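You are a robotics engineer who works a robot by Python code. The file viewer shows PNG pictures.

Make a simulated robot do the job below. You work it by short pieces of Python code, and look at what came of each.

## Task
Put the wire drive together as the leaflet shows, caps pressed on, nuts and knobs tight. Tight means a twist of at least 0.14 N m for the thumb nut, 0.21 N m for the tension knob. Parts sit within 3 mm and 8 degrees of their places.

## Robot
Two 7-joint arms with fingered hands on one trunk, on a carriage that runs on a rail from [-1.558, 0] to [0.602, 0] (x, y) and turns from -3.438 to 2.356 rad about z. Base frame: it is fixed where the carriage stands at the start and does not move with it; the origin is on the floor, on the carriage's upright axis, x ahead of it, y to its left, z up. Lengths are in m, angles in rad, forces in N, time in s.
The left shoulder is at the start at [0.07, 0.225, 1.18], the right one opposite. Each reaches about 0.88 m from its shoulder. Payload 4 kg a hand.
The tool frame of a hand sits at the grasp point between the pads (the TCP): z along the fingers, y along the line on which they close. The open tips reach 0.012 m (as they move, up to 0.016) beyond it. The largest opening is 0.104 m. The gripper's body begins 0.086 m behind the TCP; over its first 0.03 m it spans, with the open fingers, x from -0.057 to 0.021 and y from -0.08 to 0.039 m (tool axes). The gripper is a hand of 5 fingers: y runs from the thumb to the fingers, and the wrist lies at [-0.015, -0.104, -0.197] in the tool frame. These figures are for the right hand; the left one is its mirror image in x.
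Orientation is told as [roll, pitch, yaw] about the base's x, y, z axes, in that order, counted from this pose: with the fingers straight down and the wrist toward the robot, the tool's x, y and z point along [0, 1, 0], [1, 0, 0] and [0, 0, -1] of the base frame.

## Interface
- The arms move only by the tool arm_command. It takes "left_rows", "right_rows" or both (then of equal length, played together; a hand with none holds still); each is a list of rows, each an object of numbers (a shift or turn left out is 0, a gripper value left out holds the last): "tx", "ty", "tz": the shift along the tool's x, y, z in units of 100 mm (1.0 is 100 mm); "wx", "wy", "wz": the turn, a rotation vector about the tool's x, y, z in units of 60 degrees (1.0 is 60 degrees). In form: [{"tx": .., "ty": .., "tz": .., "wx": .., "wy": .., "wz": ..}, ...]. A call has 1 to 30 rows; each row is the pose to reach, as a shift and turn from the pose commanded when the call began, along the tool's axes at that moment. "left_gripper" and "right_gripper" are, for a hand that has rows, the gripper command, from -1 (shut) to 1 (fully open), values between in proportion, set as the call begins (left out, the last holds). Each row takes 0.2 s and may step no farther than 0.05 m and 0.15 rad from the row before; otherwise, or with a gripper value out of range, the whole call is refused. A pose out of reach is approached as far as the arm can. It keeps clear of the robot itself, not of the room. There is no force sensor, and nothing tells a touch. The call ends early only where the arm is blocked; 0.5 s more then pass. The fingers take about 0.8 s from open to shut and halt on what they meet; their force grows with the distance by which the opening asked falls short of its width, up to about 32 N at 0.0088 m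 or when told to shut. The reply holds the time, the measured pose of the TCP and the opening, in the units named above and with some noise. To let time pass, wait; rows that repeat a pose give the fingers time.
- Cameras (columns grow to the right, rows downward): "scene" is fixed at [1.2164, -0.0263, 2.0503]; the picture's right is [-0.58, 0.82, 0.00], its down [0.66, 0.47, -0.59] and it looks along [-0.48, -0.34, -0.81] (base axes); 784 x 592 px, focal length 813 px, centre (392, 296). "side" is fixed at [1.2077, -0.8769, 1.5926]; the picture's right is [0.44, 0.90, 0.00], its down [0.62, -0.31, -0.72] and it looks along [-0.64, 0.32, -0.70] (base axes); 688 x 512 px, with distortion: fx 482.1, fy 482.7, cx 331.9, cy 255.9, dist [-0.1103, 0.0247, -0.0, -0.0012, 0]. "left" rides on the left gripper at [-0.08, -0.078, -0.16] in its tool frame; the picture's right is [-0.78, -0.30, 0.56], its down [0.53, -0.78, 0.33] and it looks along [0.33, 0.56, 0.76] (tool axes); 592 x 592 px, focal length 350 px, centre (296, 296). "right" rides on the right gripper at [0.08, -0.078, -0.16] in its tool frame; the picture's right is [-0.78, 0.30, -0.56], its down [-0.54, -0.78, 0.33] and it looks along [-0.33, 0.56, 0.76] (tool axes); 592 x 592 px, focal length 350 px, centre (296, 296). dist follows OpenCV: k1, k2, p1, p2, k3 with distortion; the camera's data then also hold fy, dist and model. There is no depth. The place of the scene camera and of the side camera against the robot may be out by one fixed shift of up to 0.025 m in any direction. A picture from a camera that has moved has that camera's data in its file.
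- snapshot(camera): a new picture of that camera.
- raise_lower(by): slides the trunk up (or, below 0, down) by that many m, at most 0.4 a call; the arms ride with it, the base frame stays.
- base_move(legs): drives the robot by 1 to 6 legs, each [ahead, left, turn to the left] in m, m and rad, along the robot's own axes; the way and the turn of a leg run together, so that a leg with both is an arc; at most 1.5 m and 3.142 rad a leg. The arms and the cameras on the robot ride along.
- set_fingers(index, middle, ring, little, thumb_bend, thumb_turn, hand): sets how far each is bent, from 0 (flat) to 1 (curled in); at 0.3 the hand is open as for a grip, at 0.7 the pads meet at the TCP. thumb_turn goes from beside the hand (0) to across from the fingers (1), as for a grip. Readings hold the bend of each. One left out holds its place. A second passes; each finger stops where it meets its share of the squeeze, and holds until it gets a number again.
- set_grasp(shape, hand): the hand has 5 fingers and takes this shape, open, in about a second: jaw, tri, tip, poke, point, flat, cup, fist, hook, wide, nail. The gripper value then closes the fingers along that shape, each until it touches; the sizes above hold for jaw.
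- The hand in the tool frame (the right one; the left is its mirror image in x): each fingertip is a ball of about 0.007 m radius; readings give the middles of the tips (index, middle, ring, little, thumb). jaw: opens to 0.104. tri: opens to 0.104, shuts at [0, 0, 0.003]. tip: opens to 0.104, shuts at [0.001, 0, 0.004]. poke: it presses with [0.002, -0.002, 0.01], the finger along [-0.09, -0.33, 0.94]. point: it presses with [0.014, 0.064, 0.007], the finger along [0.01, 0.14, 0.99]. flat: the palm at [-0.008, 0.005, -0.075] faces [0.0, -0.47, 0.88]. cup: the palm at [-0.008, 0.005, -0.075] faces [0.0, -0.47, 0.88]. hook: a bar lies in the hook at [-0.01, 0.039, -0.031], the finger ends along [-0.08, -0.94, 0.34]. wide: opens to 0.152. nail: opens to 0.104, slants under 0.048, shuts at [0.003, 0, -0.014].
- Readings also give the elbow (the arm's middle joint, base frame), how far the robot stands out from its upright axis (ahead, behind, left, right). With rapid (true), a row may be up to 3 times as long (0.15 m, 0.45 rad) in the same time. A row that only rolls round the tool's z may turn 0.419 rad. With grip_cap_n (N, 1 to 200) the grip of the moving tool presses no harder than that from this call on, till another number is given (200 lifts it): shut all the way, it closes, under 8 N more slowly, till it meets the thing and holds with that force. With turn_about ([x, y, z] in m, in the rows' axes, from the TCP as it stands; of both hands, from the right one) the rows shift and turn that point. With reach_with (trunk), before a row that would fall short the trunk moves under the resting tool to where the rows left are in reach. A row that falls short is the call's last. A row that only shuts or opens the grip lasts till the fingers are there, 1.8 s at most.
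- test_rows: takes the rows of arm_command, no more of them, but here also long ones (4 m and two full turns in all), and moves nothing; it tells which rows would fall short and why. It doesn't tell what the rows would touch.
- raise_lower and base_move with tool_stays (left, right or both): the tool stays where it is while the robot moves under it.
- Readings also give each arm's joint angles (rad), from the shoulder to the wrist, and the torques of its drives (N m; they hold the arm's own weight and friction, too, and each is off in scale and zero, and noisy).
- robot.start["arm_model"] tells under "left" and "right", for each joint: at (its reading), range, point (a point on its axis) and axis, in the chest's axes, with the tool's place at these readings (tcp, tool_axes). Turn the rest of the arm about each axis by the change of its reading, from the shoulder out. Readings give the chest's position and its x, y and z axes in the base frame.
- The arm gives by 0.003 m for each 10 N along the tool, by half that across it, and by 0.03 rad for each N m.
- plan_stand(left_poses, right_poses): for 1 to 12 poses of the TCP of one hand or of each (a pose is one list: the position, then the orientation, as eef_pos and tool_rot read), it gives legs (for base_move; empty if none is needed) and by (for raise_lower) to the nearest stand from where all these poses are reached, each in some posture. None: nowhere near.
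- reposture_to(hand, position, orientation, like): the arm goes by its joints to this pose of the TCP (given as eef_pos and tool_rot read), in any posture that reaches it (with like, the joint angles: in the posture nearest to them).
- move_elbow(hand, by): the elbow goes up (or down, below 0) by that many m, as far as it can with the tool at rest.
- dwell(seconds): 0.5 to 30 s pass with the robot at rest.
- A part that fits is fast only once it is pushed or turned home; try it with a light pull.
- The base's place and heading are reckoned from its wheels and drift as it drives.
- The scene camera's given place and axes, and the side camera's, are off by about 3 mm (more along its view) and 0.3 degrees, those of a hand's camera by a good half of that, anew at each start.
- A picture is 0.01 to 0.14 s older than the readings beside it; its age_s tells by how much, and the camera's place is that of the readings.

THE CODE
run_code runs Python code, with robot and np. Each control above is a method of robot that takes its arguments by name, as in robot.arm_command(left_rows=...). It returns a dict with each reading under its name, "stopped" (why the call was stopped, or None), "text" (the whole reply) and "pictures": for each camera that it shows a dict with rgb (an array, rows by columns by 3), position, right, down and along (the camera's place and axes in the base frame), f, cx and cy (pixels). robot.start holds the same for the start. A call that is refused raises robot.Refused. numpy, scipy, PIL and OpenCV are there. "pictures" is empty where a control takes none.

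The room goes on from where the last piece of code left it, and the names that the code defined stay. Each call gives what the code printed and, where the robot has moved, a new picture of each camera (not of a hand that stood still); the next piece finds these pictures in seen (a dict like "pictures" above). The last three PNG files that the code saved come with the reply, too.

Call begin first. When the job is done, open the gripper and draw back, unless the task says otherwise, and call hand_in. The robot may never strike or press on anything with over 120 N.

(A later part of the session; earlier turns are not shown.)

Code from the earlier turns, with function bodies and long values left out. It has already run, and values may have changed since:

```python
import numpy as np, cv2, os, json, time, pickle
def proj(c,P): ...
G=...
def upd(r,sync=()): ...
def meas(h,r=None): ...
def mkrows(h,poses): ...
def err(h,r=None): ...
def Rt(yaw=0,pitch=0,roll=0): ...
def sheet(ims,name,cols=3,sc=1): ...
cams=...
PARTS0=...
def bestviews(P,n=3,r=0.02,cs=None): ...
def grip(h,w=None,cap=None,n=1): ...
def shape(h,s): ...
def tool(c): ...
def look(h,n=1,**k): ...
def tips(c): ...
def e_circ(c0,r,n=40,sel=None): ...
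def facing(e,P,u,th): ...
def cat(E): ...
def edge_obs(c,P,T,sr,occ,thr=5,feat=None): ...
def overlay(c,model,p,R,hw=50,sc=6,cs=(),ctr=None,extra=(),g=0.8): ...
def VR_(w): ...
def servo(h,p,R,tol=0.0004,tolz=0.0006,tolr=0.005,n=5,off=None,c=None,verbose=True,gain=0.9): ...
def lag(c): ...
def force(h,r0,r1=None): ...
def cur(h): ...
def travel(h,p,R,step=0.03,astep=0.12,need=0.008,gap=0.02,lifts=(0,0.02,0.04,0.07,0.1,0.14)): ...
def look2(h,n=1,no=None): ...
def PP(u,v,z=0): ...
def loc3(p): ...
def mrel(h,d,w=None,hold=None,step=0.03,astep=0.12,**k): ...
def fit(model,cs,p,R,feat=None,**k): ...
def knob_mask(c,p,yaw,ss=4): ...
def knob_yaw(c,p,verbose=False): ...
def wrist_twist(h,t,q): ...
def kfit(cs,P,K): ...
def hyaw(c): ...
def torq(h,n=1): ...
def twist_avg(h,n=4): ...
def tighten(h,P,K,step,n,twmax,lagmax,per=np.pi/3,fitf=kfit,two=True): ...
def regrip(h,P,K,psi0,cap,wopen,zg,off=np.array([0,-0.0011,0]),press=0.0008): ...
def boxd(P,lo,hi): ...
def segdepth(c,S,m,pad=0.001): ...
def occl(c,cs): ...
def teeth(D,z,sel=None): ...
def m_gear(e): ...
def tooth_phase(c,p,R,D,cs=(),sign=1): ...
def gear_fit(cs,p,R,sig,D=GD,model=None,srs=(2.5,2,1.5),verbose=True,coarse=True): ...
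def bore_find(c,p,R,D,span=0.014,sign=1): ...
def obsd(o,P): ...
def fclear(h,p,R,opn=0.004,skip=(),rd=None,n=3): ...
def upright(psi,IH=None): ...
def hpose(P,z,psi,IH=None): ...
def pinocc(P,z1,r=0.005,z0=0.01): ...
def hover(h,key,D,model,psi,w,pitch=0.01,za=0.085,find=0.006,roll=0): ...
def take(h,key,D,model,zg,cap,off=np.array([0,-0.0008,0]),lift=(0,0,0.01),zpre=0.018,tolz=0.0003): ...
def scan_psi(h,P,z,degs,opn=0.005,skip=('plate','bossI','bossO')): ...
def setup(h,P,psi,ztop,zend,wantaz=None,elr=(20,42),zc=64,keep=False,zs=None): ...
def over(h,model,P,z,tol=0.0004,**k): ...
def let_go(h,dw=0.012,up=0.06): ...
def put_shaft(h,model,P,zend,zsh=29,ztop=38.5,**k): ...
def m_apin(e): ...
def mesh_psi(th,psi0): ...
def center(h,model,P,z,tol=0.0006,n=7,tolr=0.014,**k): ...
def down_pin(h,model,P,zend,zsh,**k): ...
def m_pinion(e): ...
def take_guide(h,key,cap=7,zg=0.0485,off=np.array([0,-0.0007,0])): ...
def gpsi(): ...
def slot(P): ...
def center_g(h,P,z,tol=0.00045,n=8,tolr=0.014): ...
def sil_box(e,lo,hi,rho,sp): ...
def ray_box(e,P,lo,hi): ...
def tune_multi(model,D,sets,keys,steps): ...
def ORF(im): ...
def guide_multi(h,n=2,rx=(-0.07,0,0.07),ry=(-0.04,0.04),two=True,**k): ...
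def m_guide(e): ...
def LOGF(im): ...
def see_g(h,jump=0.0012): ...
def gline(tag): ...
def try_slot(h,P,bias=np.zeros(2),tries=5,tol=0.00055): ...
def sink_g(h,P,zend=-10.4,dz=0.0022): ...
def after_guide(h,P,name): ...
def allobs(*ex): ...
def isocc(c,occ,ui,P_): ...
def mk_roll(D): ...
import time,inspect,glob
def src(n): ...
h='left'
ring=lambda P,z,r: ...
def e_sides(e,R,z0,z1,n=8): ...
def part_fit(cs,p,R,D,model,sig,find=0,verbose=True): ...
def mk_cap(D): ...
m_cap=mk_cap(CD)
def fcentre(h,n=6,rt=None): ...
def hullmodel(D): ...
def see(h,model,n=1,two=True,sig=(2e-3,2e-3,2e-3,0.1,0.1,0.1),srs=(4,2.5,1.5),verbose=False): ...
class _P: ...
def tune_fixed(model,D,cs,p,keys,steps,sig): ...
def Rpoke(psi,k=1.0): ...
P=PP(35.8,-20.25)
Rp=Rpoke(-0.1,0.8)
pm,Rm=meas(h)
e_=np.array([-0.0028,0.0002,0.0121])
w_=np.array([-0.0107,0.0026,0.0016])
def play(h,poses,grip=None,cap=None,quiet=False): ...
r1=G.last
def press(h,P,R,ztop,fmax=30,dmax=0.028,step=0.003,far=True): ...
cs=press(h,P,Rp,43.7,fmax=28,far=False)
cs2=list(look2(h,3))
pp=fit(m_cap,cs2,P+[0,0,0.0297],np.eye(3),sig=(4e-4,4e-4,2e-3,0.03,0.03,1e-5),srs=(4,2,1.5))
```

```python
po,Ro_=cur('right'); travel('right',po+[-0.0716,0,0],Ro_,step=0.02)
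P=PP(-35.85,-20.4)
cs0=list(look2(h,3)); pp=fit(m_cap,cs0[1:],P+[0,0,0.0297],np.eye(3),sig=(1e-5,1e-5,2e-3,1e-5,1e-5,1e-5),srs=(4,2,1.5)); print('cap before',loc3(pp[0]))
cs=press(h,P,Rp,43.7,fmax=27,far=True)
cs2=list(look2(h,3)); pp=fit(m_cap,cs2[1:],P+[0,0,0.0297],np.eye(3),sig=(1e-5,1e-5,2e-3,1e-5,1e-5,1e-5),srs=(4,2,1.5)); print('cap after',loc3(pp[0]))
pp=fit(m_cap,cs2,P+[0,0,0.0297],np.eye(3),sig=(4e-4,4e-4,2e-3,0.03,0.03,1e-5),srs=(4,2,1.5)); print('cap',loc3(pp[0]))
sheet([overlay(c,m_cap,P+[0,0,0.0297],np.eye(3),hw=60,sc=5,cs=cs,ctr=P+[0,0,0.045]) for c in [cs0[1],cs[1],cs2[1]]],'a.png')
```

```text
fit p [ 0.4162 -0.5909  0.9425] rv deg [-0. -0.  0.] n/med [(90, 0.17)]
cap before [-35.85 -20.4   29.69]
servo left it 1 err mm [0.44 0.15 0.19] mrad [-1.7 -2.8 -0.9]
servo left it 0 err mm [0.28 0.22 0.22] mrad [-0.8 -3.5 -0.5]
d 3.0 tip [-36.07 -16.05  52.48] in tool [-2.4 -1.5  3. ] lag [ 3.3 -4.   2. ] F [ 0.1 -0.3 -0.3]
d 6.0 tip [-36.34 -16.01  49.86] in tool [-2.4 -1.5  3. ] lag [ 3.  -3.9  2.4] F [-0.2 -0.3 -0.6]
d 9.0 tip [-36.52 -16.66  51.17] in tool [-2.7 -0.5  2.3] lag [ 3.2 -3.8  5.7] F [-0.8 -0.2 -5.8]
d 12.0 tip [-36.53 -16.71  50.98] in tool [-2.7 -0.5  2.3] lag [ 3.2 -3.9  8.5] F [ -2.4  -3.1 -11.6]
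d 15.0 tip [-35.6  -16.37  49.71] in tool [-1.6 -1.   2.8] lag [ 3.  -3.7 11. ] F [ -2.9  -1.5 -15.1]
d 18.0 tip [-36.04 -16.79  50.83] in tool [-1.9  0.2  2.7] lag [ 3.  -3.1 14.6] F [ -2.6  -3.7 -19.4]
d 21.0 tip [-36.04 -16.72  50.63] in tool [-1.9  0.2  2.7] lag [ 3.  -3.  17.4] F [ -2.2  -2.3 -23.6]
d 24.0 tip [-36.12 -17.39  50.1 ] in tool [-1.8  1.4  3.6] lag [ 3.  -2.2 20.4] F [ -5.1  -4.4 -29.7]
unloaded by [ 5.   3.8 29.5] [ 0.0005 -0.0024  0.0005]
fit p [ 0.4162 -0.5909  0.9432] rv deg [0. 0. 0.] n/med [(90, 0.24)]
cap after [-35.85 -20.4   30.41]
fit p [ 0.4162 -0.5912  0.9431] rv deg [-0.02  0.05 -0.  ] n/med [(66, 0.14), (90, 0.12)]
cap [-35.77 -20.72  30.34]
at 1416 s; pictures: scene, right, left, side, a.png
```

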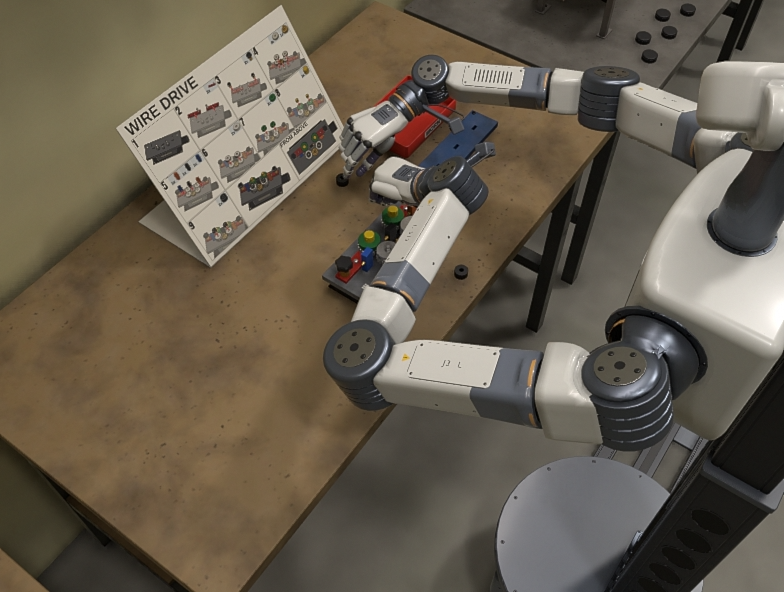

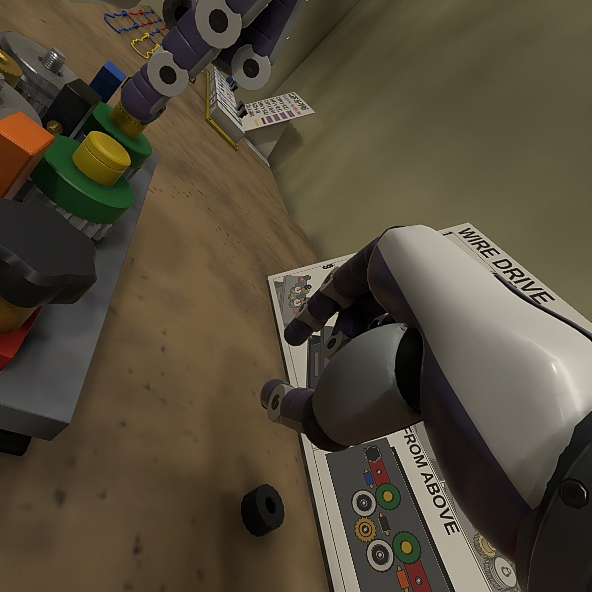

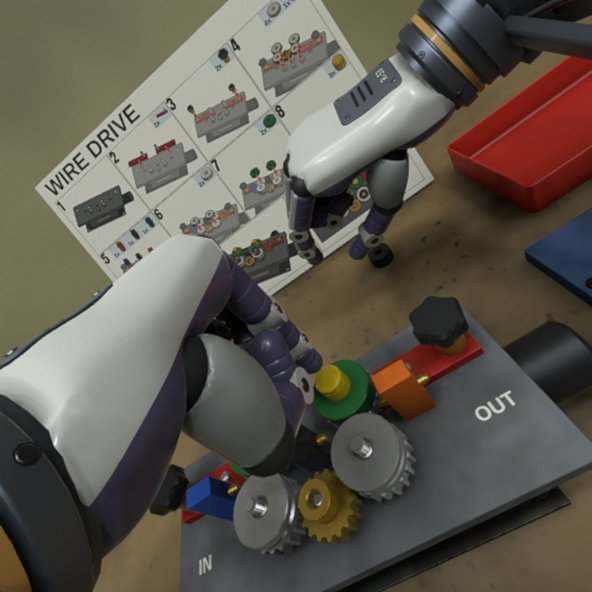

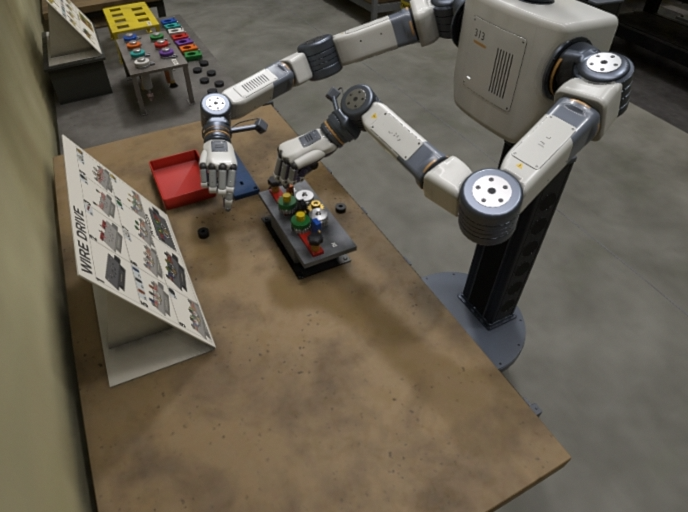

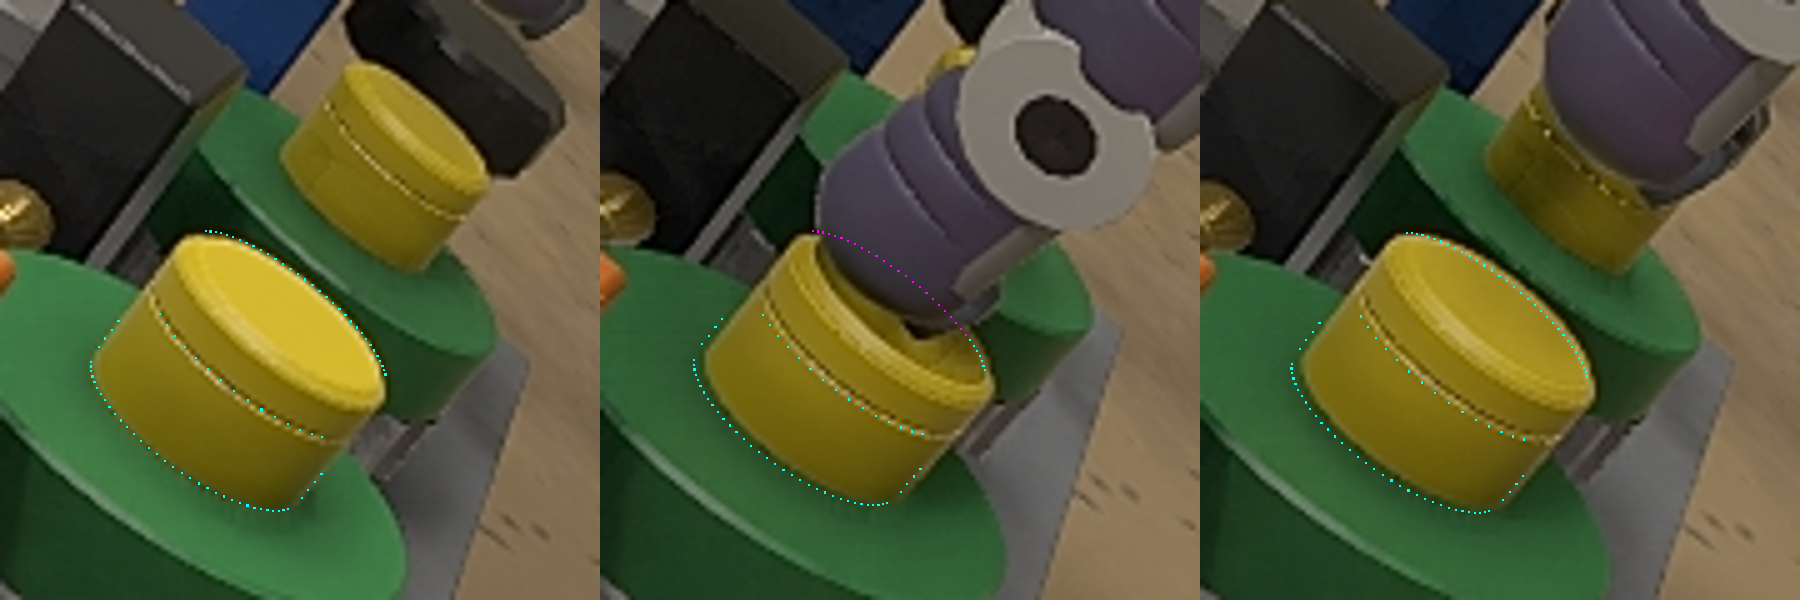

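```python
mrel(h,[0,0,0.03],step=0.015); shape(h,'tri'); grip(h,0.026,cap=3)
def pulltest(P,zb,model,w,up=0.003,capN=2):
    Rg=Rt(np.radians(-5),0.01); off=np.array([-0.0005,-0.0008,0]); pg=P+[0,0,zb/1000+0.0145]
    travel(h,pg+[0,0,0.03],Rg,step=0.015,astep=0.08)
    servo(h,pg+[0,0,0.03],Rg,tol=0.001,tolz=0.002,tolr=0.02,n=1,off=off); mrel(h,[0,0,-0.029],step=0.008)
    servo(h,pg,Rg,tol=0.0007,tolz=0.0008,tolr=0.02,n=3,off=off)
    def zfit():
        cs=list(look2(h,3)); pp=fit(model,cs[1:],P+[0,0,zb/1000],np.eye(3),sig=(1e-5,1e-3,3e-3,1e-5,1e-5,1e-5),srs=(7,4,2,1.5),verbose=False); return cs,loc3(pp[0]),loc3(tool(cs[0])[0])
    grip(h,None,cap=capN); play(h,[G.cmd[h]]*4); r0=G.last; c0,z0,t0=zfit(); print('gripped',G.last[h+'_gripper_width'],z0,t0)
    mrel(h,[0,0,up],step=0.001,hold=2); c1,z1,t1=zfit(); print('pulled',G.last[h+'_gripper_width'],z1,t1,force(h,r0).round(1))
    grip(h,w); mrel(h,[0,0,0.03],step=0.008); c2,z2,t2=zfit(); print('free',z2)
    return [overlay(c[1],model,P+[0,0,zb/1000],np.eye(3),hw=45,sc=6,cs=c,ctr=P+[0,0,0.038]) for c in (c0,c1,c2)]
ims=pulltest(PP(-35.8,-20.6),30.3,m_cap,0.026,up=0.004); sheet(ims,'a.png')
```

```text
servo left it 1 err mm [0.98 0.59 0.76] mrad [ 3.5  0.4 -0.7]
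servo left it 1 err mm [-0.59  0.23  0.7 ] mrad [ 3.   0.5 -1.5]
gripped 0.0123 [-35.8  -20.78  30.33] [-35.92 -21.36  44.97]
pulled 0.0118 [-35.8  -20.83  30.36] [-35.77 -21.56  50.12] [ 0.2 -0.2  0.4]
free [-35.8  -20.83  30.38]
at 1429 s; pictures: scene, left, side, a.png
```

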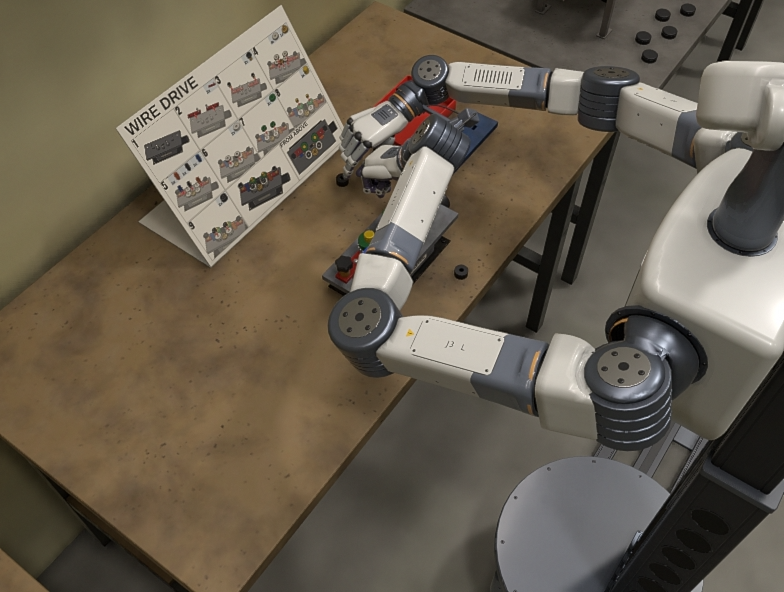

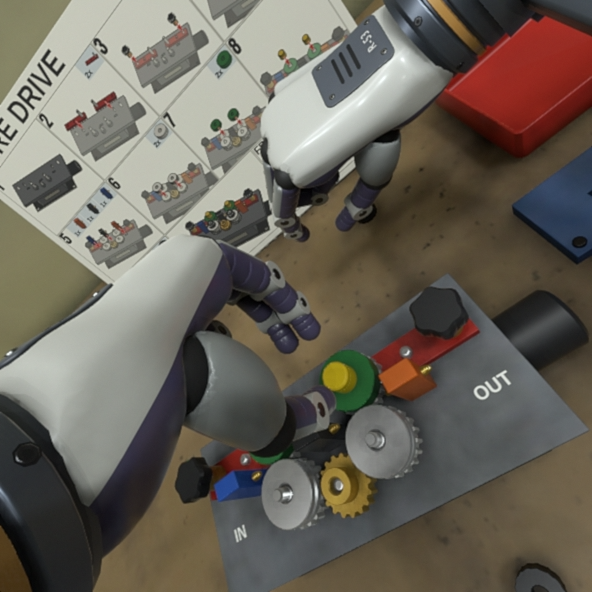

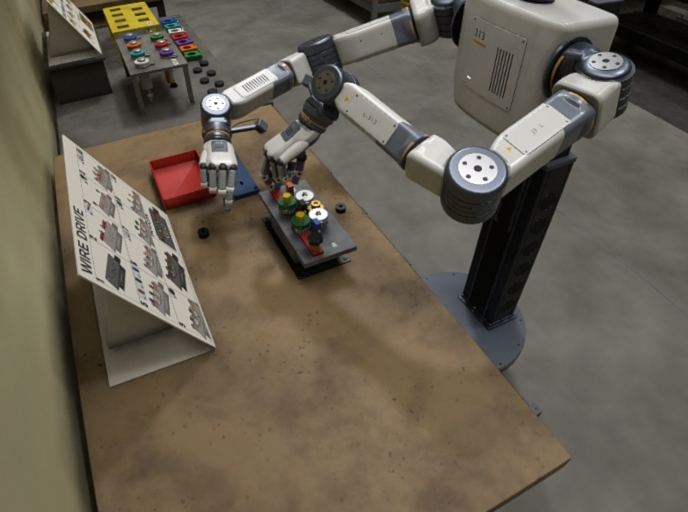

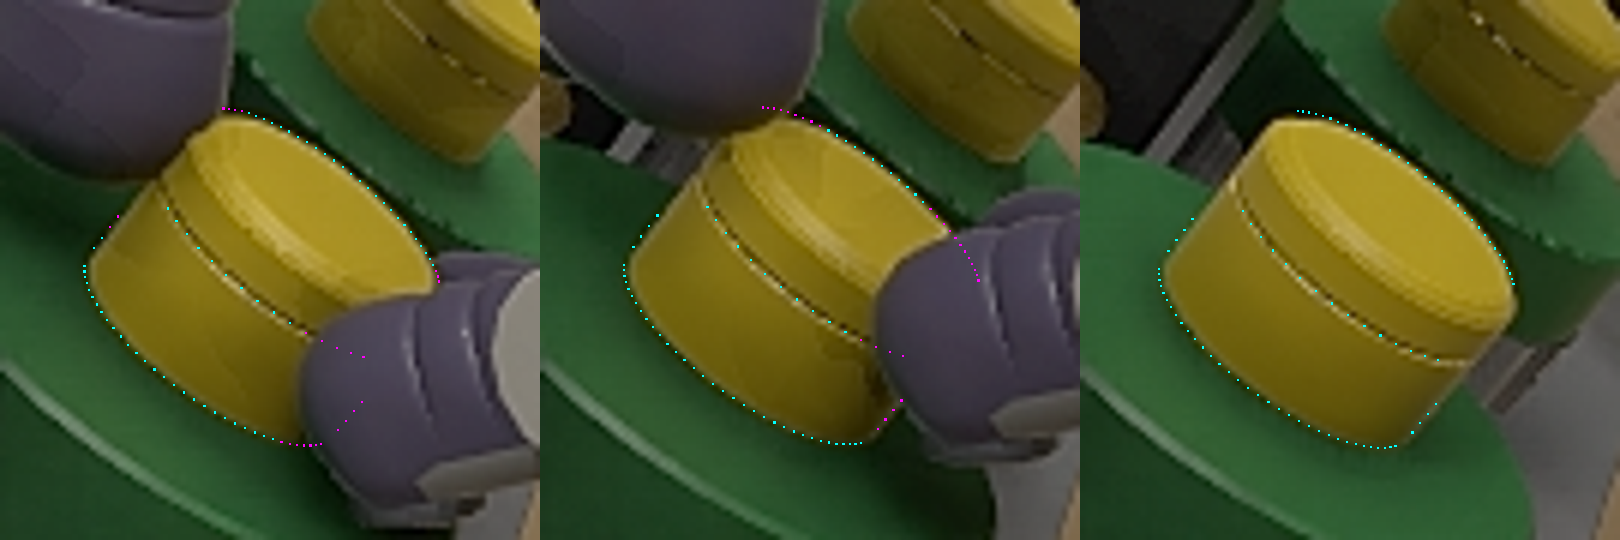

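```python
pl,Rl=cur(h); travel(h,pl+[0.0716,0,0],Rl,step=0.02)
po,Ro_=cur('right'); travel('right',po+[0.06,0,0],Ro_,step=0.02)
ims=pulltest(PP(35.7,-20.3),30.2,m_cap,0.026,up=0.004,capN=2.5); sheet(ims,'a.png')
```

```text
servo left it 1 err mm [ 0.51 -0.83  0.14] mrad [ 3.3  1.1 -1.3]
servo left it 1 err mm [ 0.36 -0.37  0.23] mrad [ 3.1  0.8 -1. ]
gripped 0.0124 [ 35.7  -20.24  30.44] [ 36.18 -21.72  44.86]
pulled 0.0118 [ 35.7  -20.23  30.37] [ 36.49 -21.22  47.32] [-0.5 -0.1  3.6]
free [ 35.7  -20.2   30.45]
at 1441 s; pictures: scene, right, left, side, a.png
```

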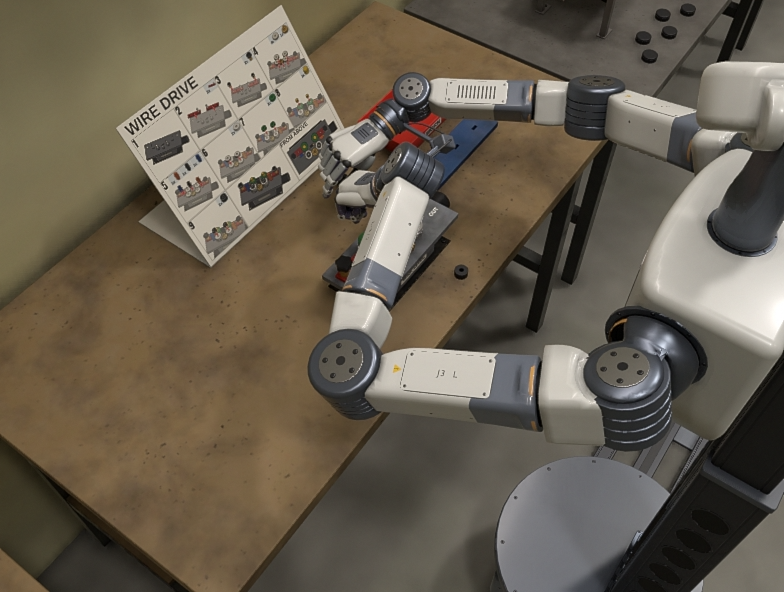

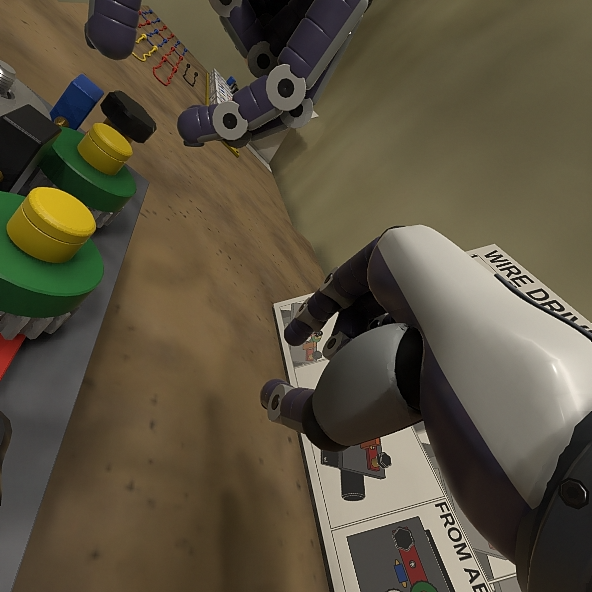

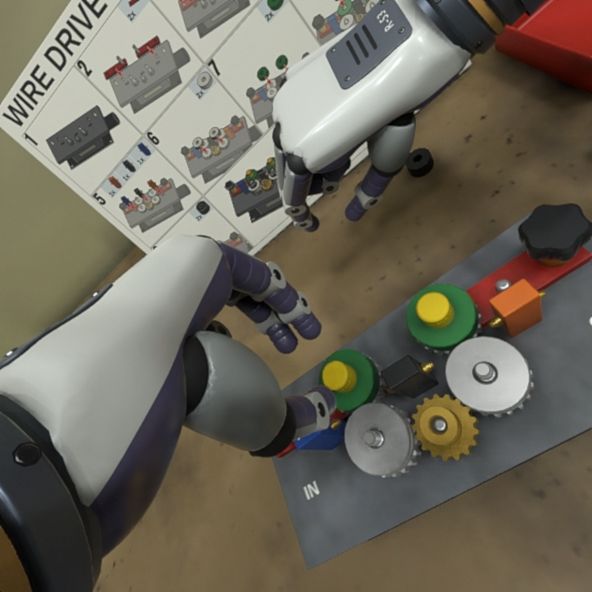

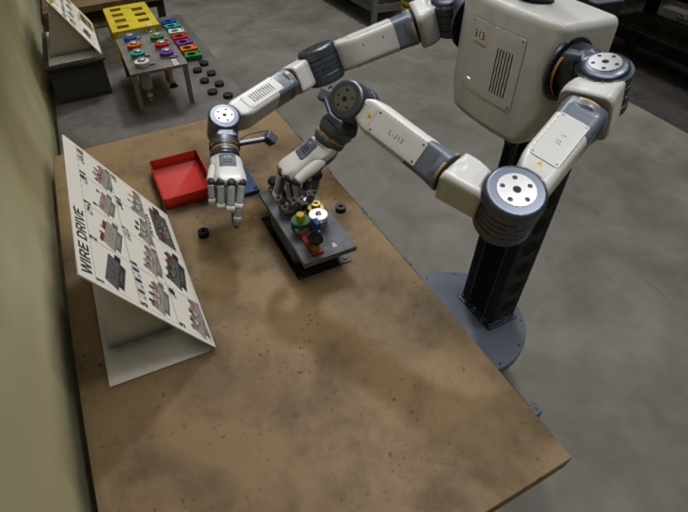

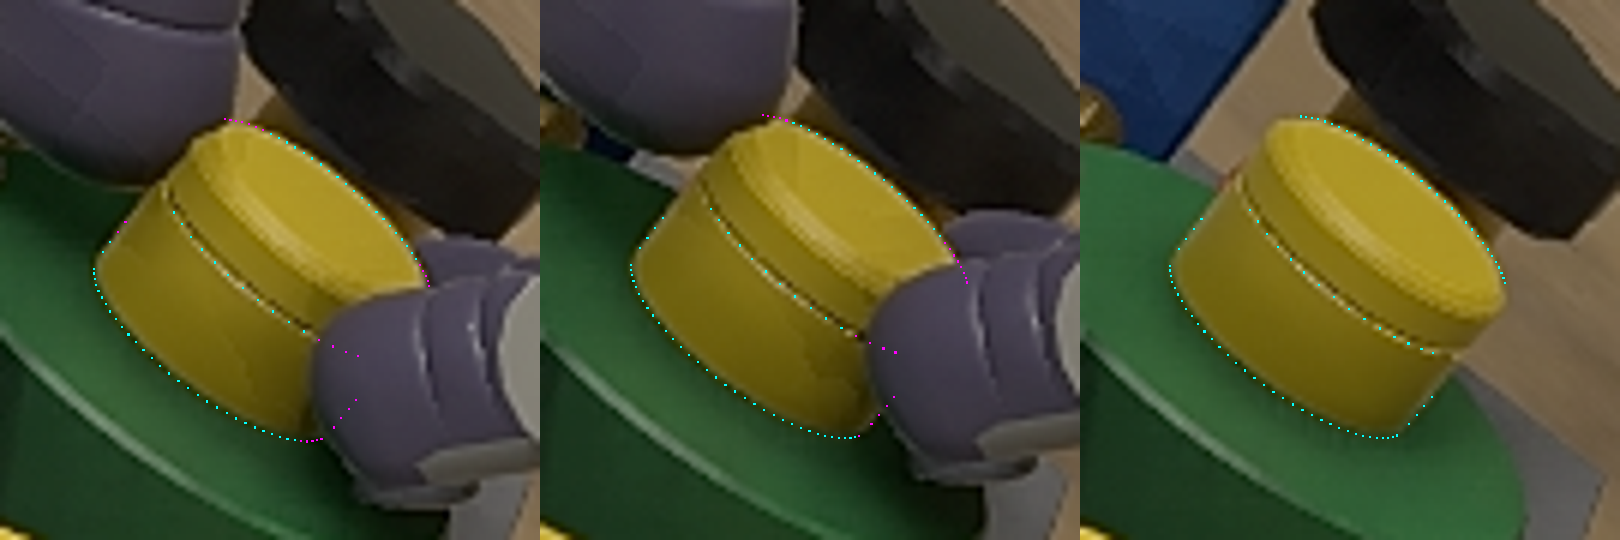

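```python
for n in ['stroke','regrip','tighten','kfit','twist_avg','wrist_twist','hyaw','arc','cmd_axis','bore_find']:
    print(src(n))
```

```text
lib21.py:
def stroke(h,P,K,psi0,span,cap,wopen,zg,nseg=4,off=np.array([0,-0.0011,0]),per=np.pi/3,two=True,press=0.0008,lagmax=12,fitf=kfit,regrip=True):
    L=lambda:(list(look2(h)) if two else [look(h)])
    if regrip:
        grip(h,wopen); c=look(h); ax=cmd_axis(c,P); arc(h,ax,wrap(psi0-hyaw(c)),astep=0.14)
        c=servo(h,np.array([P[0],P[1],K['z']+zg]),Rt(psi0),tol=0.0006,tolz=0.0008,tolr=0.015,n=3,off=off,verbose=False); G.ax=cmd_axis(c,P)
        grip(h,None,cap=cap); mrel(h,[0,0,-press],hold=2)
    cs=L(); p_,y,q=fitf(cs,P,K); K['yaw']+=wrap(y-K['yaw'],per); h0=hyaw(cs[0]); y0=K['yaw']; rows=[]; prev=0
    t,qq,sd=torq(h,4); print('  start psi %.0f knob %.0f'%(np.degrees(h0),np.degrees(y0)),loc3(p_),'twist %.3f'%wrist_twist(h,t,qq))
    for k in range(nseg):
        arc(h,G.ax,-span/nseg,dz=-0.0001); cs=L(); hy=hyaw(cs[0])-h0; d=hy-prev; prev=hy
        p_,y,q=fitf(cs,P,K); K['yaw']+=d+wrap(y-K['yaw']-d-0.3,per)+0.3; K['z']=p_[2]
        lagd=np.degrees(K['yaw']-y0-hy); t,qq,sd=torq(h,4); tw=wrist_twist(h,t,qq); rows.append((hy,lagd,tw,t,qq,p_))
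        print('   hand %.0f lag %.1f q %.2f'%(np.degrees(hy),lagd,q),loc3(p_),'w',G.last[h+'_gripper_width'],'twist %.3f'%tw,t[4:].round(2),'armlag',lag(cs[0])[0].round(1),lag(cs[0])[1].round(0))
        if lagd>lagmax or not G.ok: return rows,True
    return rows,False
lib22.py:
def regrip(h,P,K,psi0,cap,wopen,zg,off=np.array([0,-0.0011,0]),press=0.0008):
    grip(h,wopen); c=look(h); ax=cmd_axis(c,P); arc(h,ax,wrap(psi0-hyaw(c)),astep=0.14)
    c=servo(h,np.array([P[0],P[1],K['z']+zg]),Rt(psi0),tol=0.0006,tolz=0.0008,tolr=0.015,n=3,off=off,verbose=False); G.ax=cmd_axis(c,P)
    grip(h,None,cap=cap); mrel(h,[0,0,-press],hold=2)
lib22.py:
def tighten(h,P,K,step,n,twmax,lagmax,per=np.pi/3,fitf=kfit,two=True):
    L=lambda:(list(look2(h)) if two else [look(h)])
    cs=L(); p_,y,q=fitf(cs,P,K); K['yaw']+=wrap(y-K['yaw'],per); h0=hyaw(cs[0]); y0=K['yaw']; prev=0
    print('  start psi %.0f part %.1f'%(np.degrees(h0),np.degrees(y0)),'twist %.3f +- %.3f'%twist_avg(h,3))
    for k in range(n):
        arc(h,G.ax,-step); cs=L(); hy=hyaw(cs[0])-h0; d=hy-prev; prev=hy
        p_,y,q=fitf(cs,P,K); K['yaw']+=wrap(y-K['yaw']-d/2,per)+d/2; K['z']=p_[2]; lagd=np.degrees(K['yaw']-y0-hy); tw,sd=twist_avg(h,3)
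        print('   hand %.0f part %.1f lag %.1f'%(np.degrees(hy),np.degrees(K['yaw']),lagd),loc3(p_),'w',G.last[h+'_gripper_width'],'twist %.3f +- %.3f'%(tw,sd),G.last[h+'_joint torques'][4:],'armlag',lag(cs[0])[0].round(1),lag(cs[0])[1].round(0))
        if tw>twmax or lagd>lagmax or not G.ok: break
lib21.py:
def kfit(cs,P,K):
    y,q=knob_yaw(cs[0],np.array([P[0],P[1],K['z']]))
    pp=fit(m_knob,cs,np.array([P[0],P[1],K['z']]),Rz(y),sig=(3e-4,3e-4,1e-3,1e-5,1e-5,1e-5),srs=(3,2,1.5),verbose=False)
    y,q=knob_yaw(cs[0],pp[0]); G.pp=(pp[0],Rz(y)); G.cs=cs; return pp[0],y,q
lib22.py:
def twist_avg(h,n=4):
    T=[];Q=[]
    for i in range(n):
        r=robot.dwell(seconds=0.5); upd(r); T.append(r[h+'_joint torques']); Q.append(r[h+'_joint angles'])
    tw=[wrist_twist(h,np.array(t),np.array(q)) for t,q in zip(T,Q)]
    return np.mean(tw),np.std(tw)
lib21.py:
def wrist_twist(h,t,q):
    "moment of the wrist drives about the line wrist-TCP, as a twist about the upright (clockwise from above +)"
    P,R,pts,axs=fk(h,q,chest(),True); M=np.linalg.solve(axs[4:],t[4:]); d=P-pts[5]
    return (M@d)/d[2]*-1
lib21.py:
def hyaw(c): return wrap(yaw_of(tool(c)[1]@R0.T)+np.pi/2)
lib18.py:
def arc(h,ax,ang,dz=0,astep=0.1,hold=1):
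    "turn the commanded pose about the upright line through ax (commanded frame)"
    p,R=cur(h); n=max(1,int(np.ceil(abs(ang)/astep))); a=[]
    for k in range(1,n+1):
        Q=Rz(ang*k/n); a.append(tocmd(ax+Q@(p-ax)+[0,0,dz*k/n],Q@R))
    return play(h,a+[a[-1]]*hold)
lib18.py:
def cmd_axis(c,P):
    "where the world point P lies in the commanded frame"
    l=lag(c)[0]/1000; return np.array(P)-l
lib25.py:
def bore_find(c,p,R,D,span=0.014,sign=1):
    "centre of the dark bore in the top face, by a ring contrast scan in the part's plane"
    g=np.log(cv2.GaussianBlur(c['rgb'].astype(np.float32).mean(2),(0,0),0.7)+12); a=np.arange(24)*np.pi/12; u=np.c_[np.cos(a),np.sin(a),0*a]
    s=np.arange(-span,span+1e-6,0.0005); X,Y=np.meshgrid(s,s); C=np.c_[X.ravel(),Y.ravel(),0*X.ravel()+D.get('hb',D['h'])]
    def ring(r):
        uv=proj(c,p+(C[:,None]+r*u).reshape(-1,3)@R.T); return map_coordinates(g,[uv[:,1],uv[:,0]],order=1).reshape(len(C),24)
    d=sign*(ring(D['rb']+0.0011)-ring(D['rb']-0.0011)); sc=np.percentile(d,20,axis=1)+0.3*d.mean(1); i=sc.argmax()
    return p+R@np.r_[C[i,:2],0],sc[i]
at 1441 s; pictures: none, as the robot has not moved
```

```python
travel('left',np.array([0.60,-0.60,1.03]),Rt(-0.3,0.1),step=0.03)
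h='right'; po,Ro_=cur(h); travel(h,np.array([0.36,-0.73,0.99]),Rt(0.9,0.1),step=0.025)
shape(h,'tri'); grip(h,0.036,cap=7)
p=PARTS0['nutB']; travel(h,p+[0,0,0.06],Rt(0.9,0.01),step=0.02); c0=look(h,3); print(c0['n'])
UD=dict(R=0.0125,h=0.013,rb=0.0042,Rb=0.0125); m_nut=mk_roll(UD)
idx=bestviews(p,n=3,r=0.014); vs=[c0,cs0[1],cs[0]]+[cams[i] for i in idx[:2]]
sheet([overlay(c,None,p,np.eye(3),hw=35,sc=8,g=0.5,ctr=p+[0,0,0.007],extra=[ring(p,0.013,0.0125)]) for c in vs],'a.png')
```

```text
130
at 1448 s; pictures: scene, right, left, side, a.png
```

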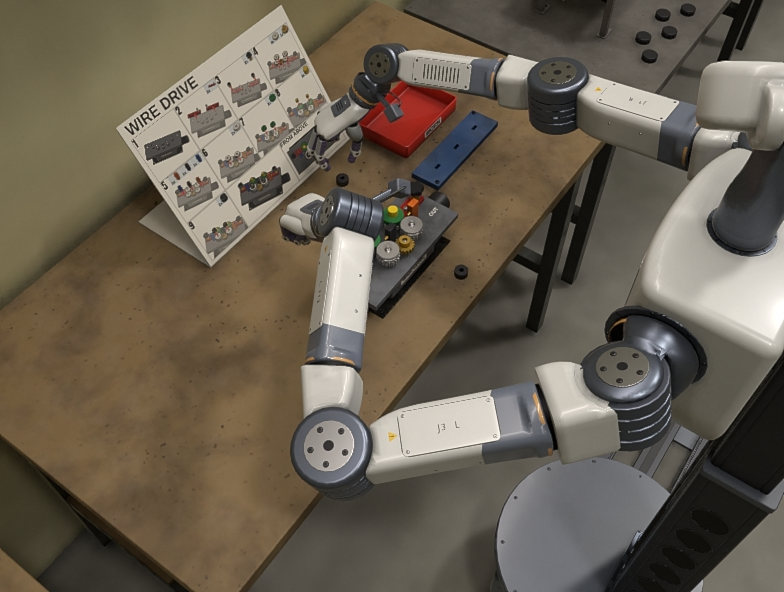

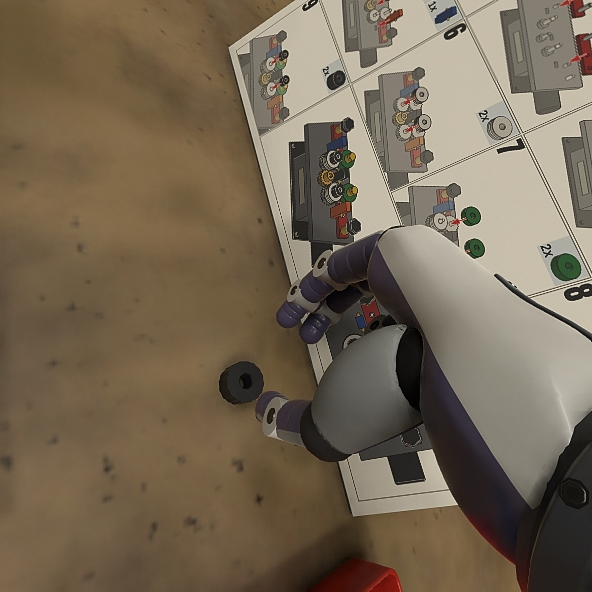

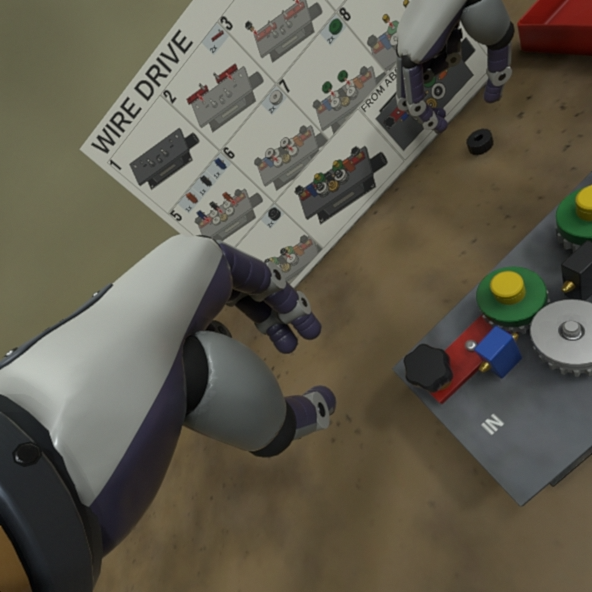

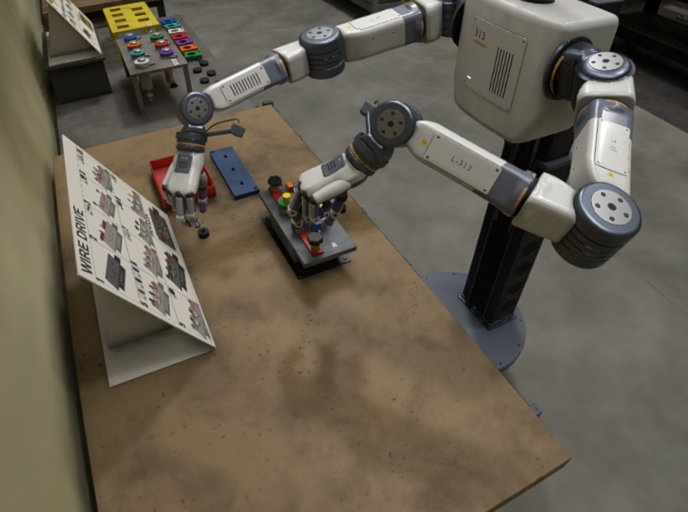

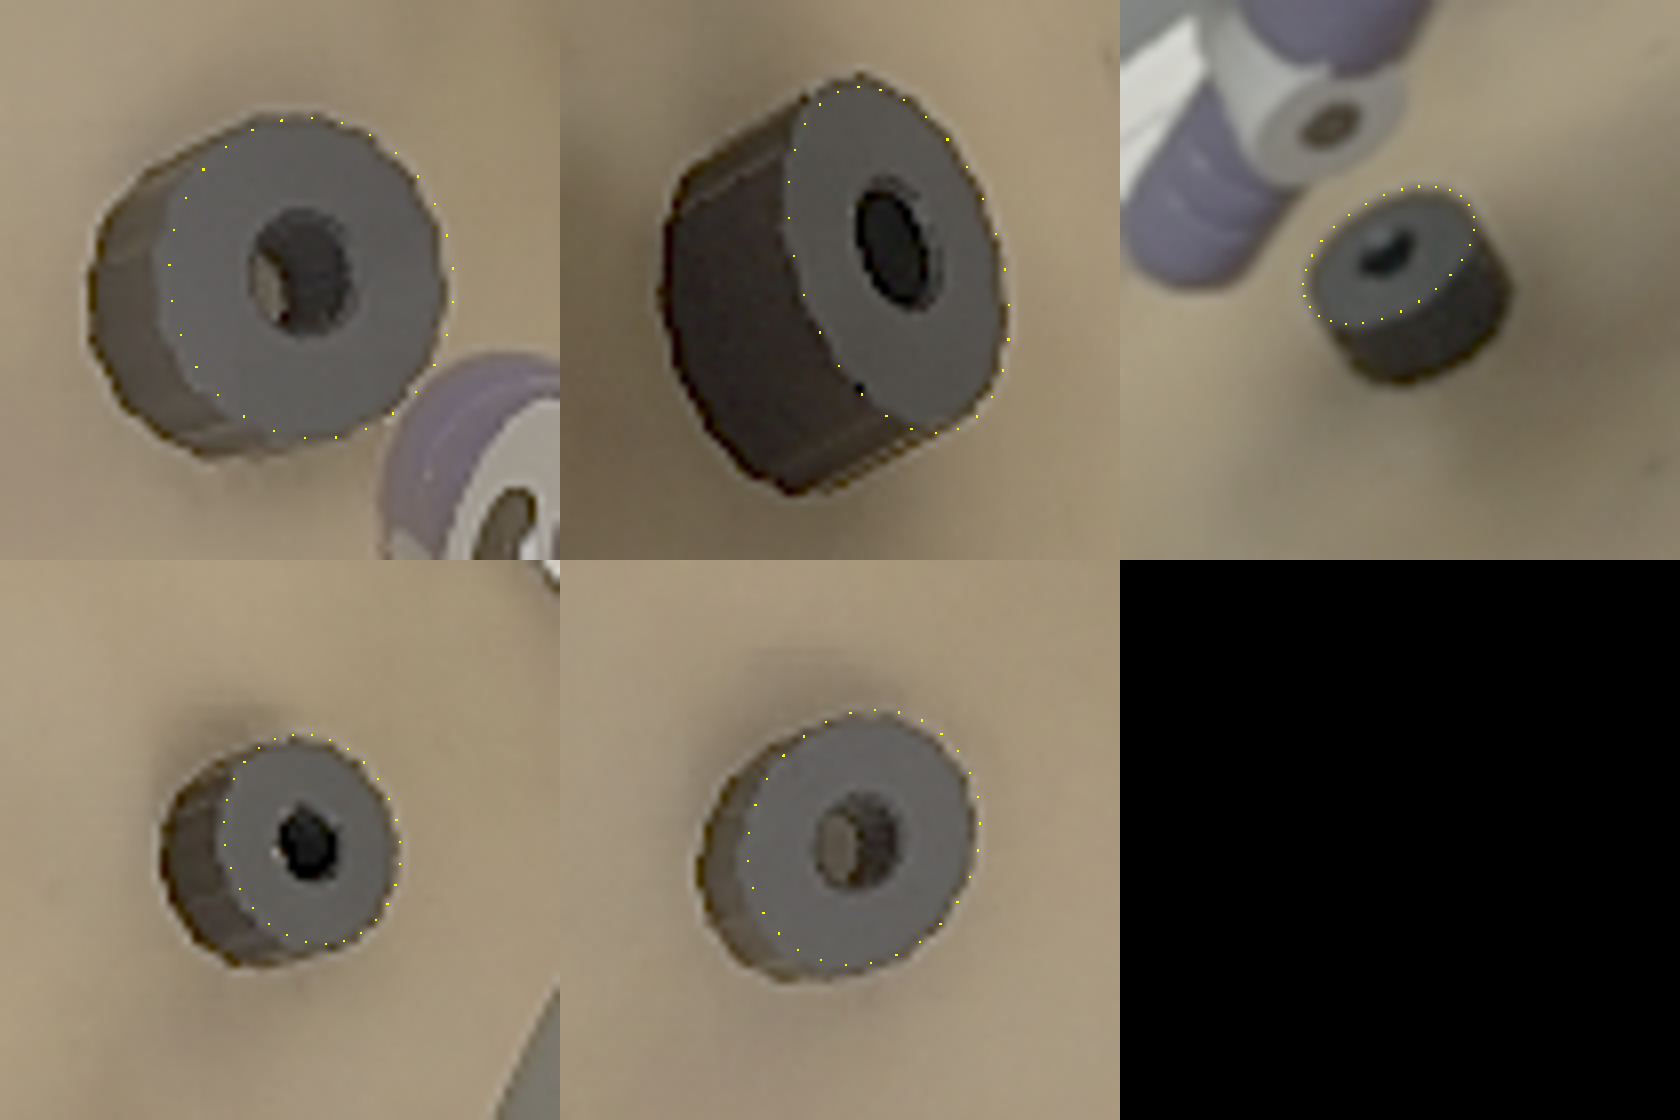

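```python
def mk_nut(D):
    def m(e):
        return cat([e_circ((0,0,D['h']),D['R'],72),e_circ((0,0,D['h']),D['rb'],28),e_circ((0,0,0.0003),D['Rb'],72,lambda P,u:facing(e,P,u,0.2)),e_sides(e,D['R'],0.002,D['h']-0.002,6)])
    return m
UD=dict(R=0.0128,h=0.013,rb=0.0046,Rb=0.0128); m_nut=mk_nut(UD)
vs_=[vs[0],vs[1],vs[3],vs[4]]
sets=[[[c],(p,np.eye(3)),(3e-3,3e-3,1e-5,1e-5,1e-5,1e-5),[occl(c,[c])]] for c in vs_]
for s in sets: s[1]=fit(m_nut,s[0],*s[1],sig=s[2],srs=(4,2))
tune_multi(m_nut,UD,sets,['R','h','rb','Rb'],(0.0004,0.0002,0.0001))
for s in sets: print(s[1][0])
def nut_profile(c,p,occ=None,n=240,z=None,R=None):
    P,T=e_circ((0,0,UD['h'] if z is None else z),R or UD['R'],n); a=np.arange(n)*2*np.pi/n
    occ=occl(c,[c]) if occ is None else occ
    ok,U,nn,w=edge_obs(c,p+P,T,1.5,occ,thr=4); uv=proj(c,p+P); u=np.c_[np.cos(a),np.sin(a),0*a]
    s=((proj(c,p+P+u*1e-3)-uv)*nn).sum(1); dr=((U-uv)*nn).sum(1)/s
    return a,dr,ok,w*np.abs(s)
for s in sets:
    a,dr,ok,w=nut_profile(s[0][0],s[1][0]); out=[]
    for k in range(8,30):
        A=np.c_[np.ones_like(a),np.cos(a),np.sin(a),np.cos(2*a),np.sin(2*a),np.cos(k*a),np.sin(k*a)][ok]*w[ok,None]; x=np.linalg.lstsq(A,(dr*w)[ok],rcond=None)[0]; out.append((round(np.hypot(*x[-2:]),3),k,round(np.degrees(np.arctan2(x[-1],x[-2]))/k,1)))
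    print(sorted(out)[::-1][:3])
sheet([overlay(s[0][0],m_nut,*s[1],hw=35,sc=8,g=0.5,ctr=p+[0,0,0.007]) for s in sets[:3]],'a.png')
```

```text
fit p [ 0.339  -0.7707  0.8507] rv deg [-0.  0. -0.] n/med [(126, 0.23)]
fit p [ 0.3391 -0.7712  0.8507] rv deg [ 0.  0. -0.] n/med [(141, 0.29)]
fit p [ 0.3388 -0.7708  0.8507] rv deg [ 0. -0. -0.] n/med [(138, 0.18)]
fit p [ 0.3389 -0.7707  0.8507] rv deg [-0.  0.  0.] n/med [(129, 0.19)]
{'R': 12.7, 'h': 13.4, 'rb': 4.5, 'Rb': 12.6} 0.274
[ 0.339  -0.7704  0.8507]
[ 0.3389 -0.7708  0.8507]
[ 0.3389 -0.7705  0.8507]
[ 0.339  -0.7706  0.8507]
[(np.float64(0.146), 16, np.float64(5.0)), (np.float64(0.119), 10, np.float64(-5.0)), (np.float64(0.109), 8, np.float64(-15.4))]
[(np.float64(0.162), 10, np.float64(7.1)), (np.float64(0.142), 8, np.float64(4.1)), (np.float64(0.128), 12, np.float64(10.1))]
[(np.float64(0.223), 8, np.float64(-7.8)), (np.float64(0.154), 11, np.float64(-9.6)), (np.float64(0.12), 14, np.float64(-4.5))]
[(np.float64(0.121), 8, np.float64(-14.8)), (np.float64(0.113), 11, np.float64(-13.6)), (np.float64(0.086), 14, np.float64(-8.6))]
at 1448 s; pictures: a.png
```

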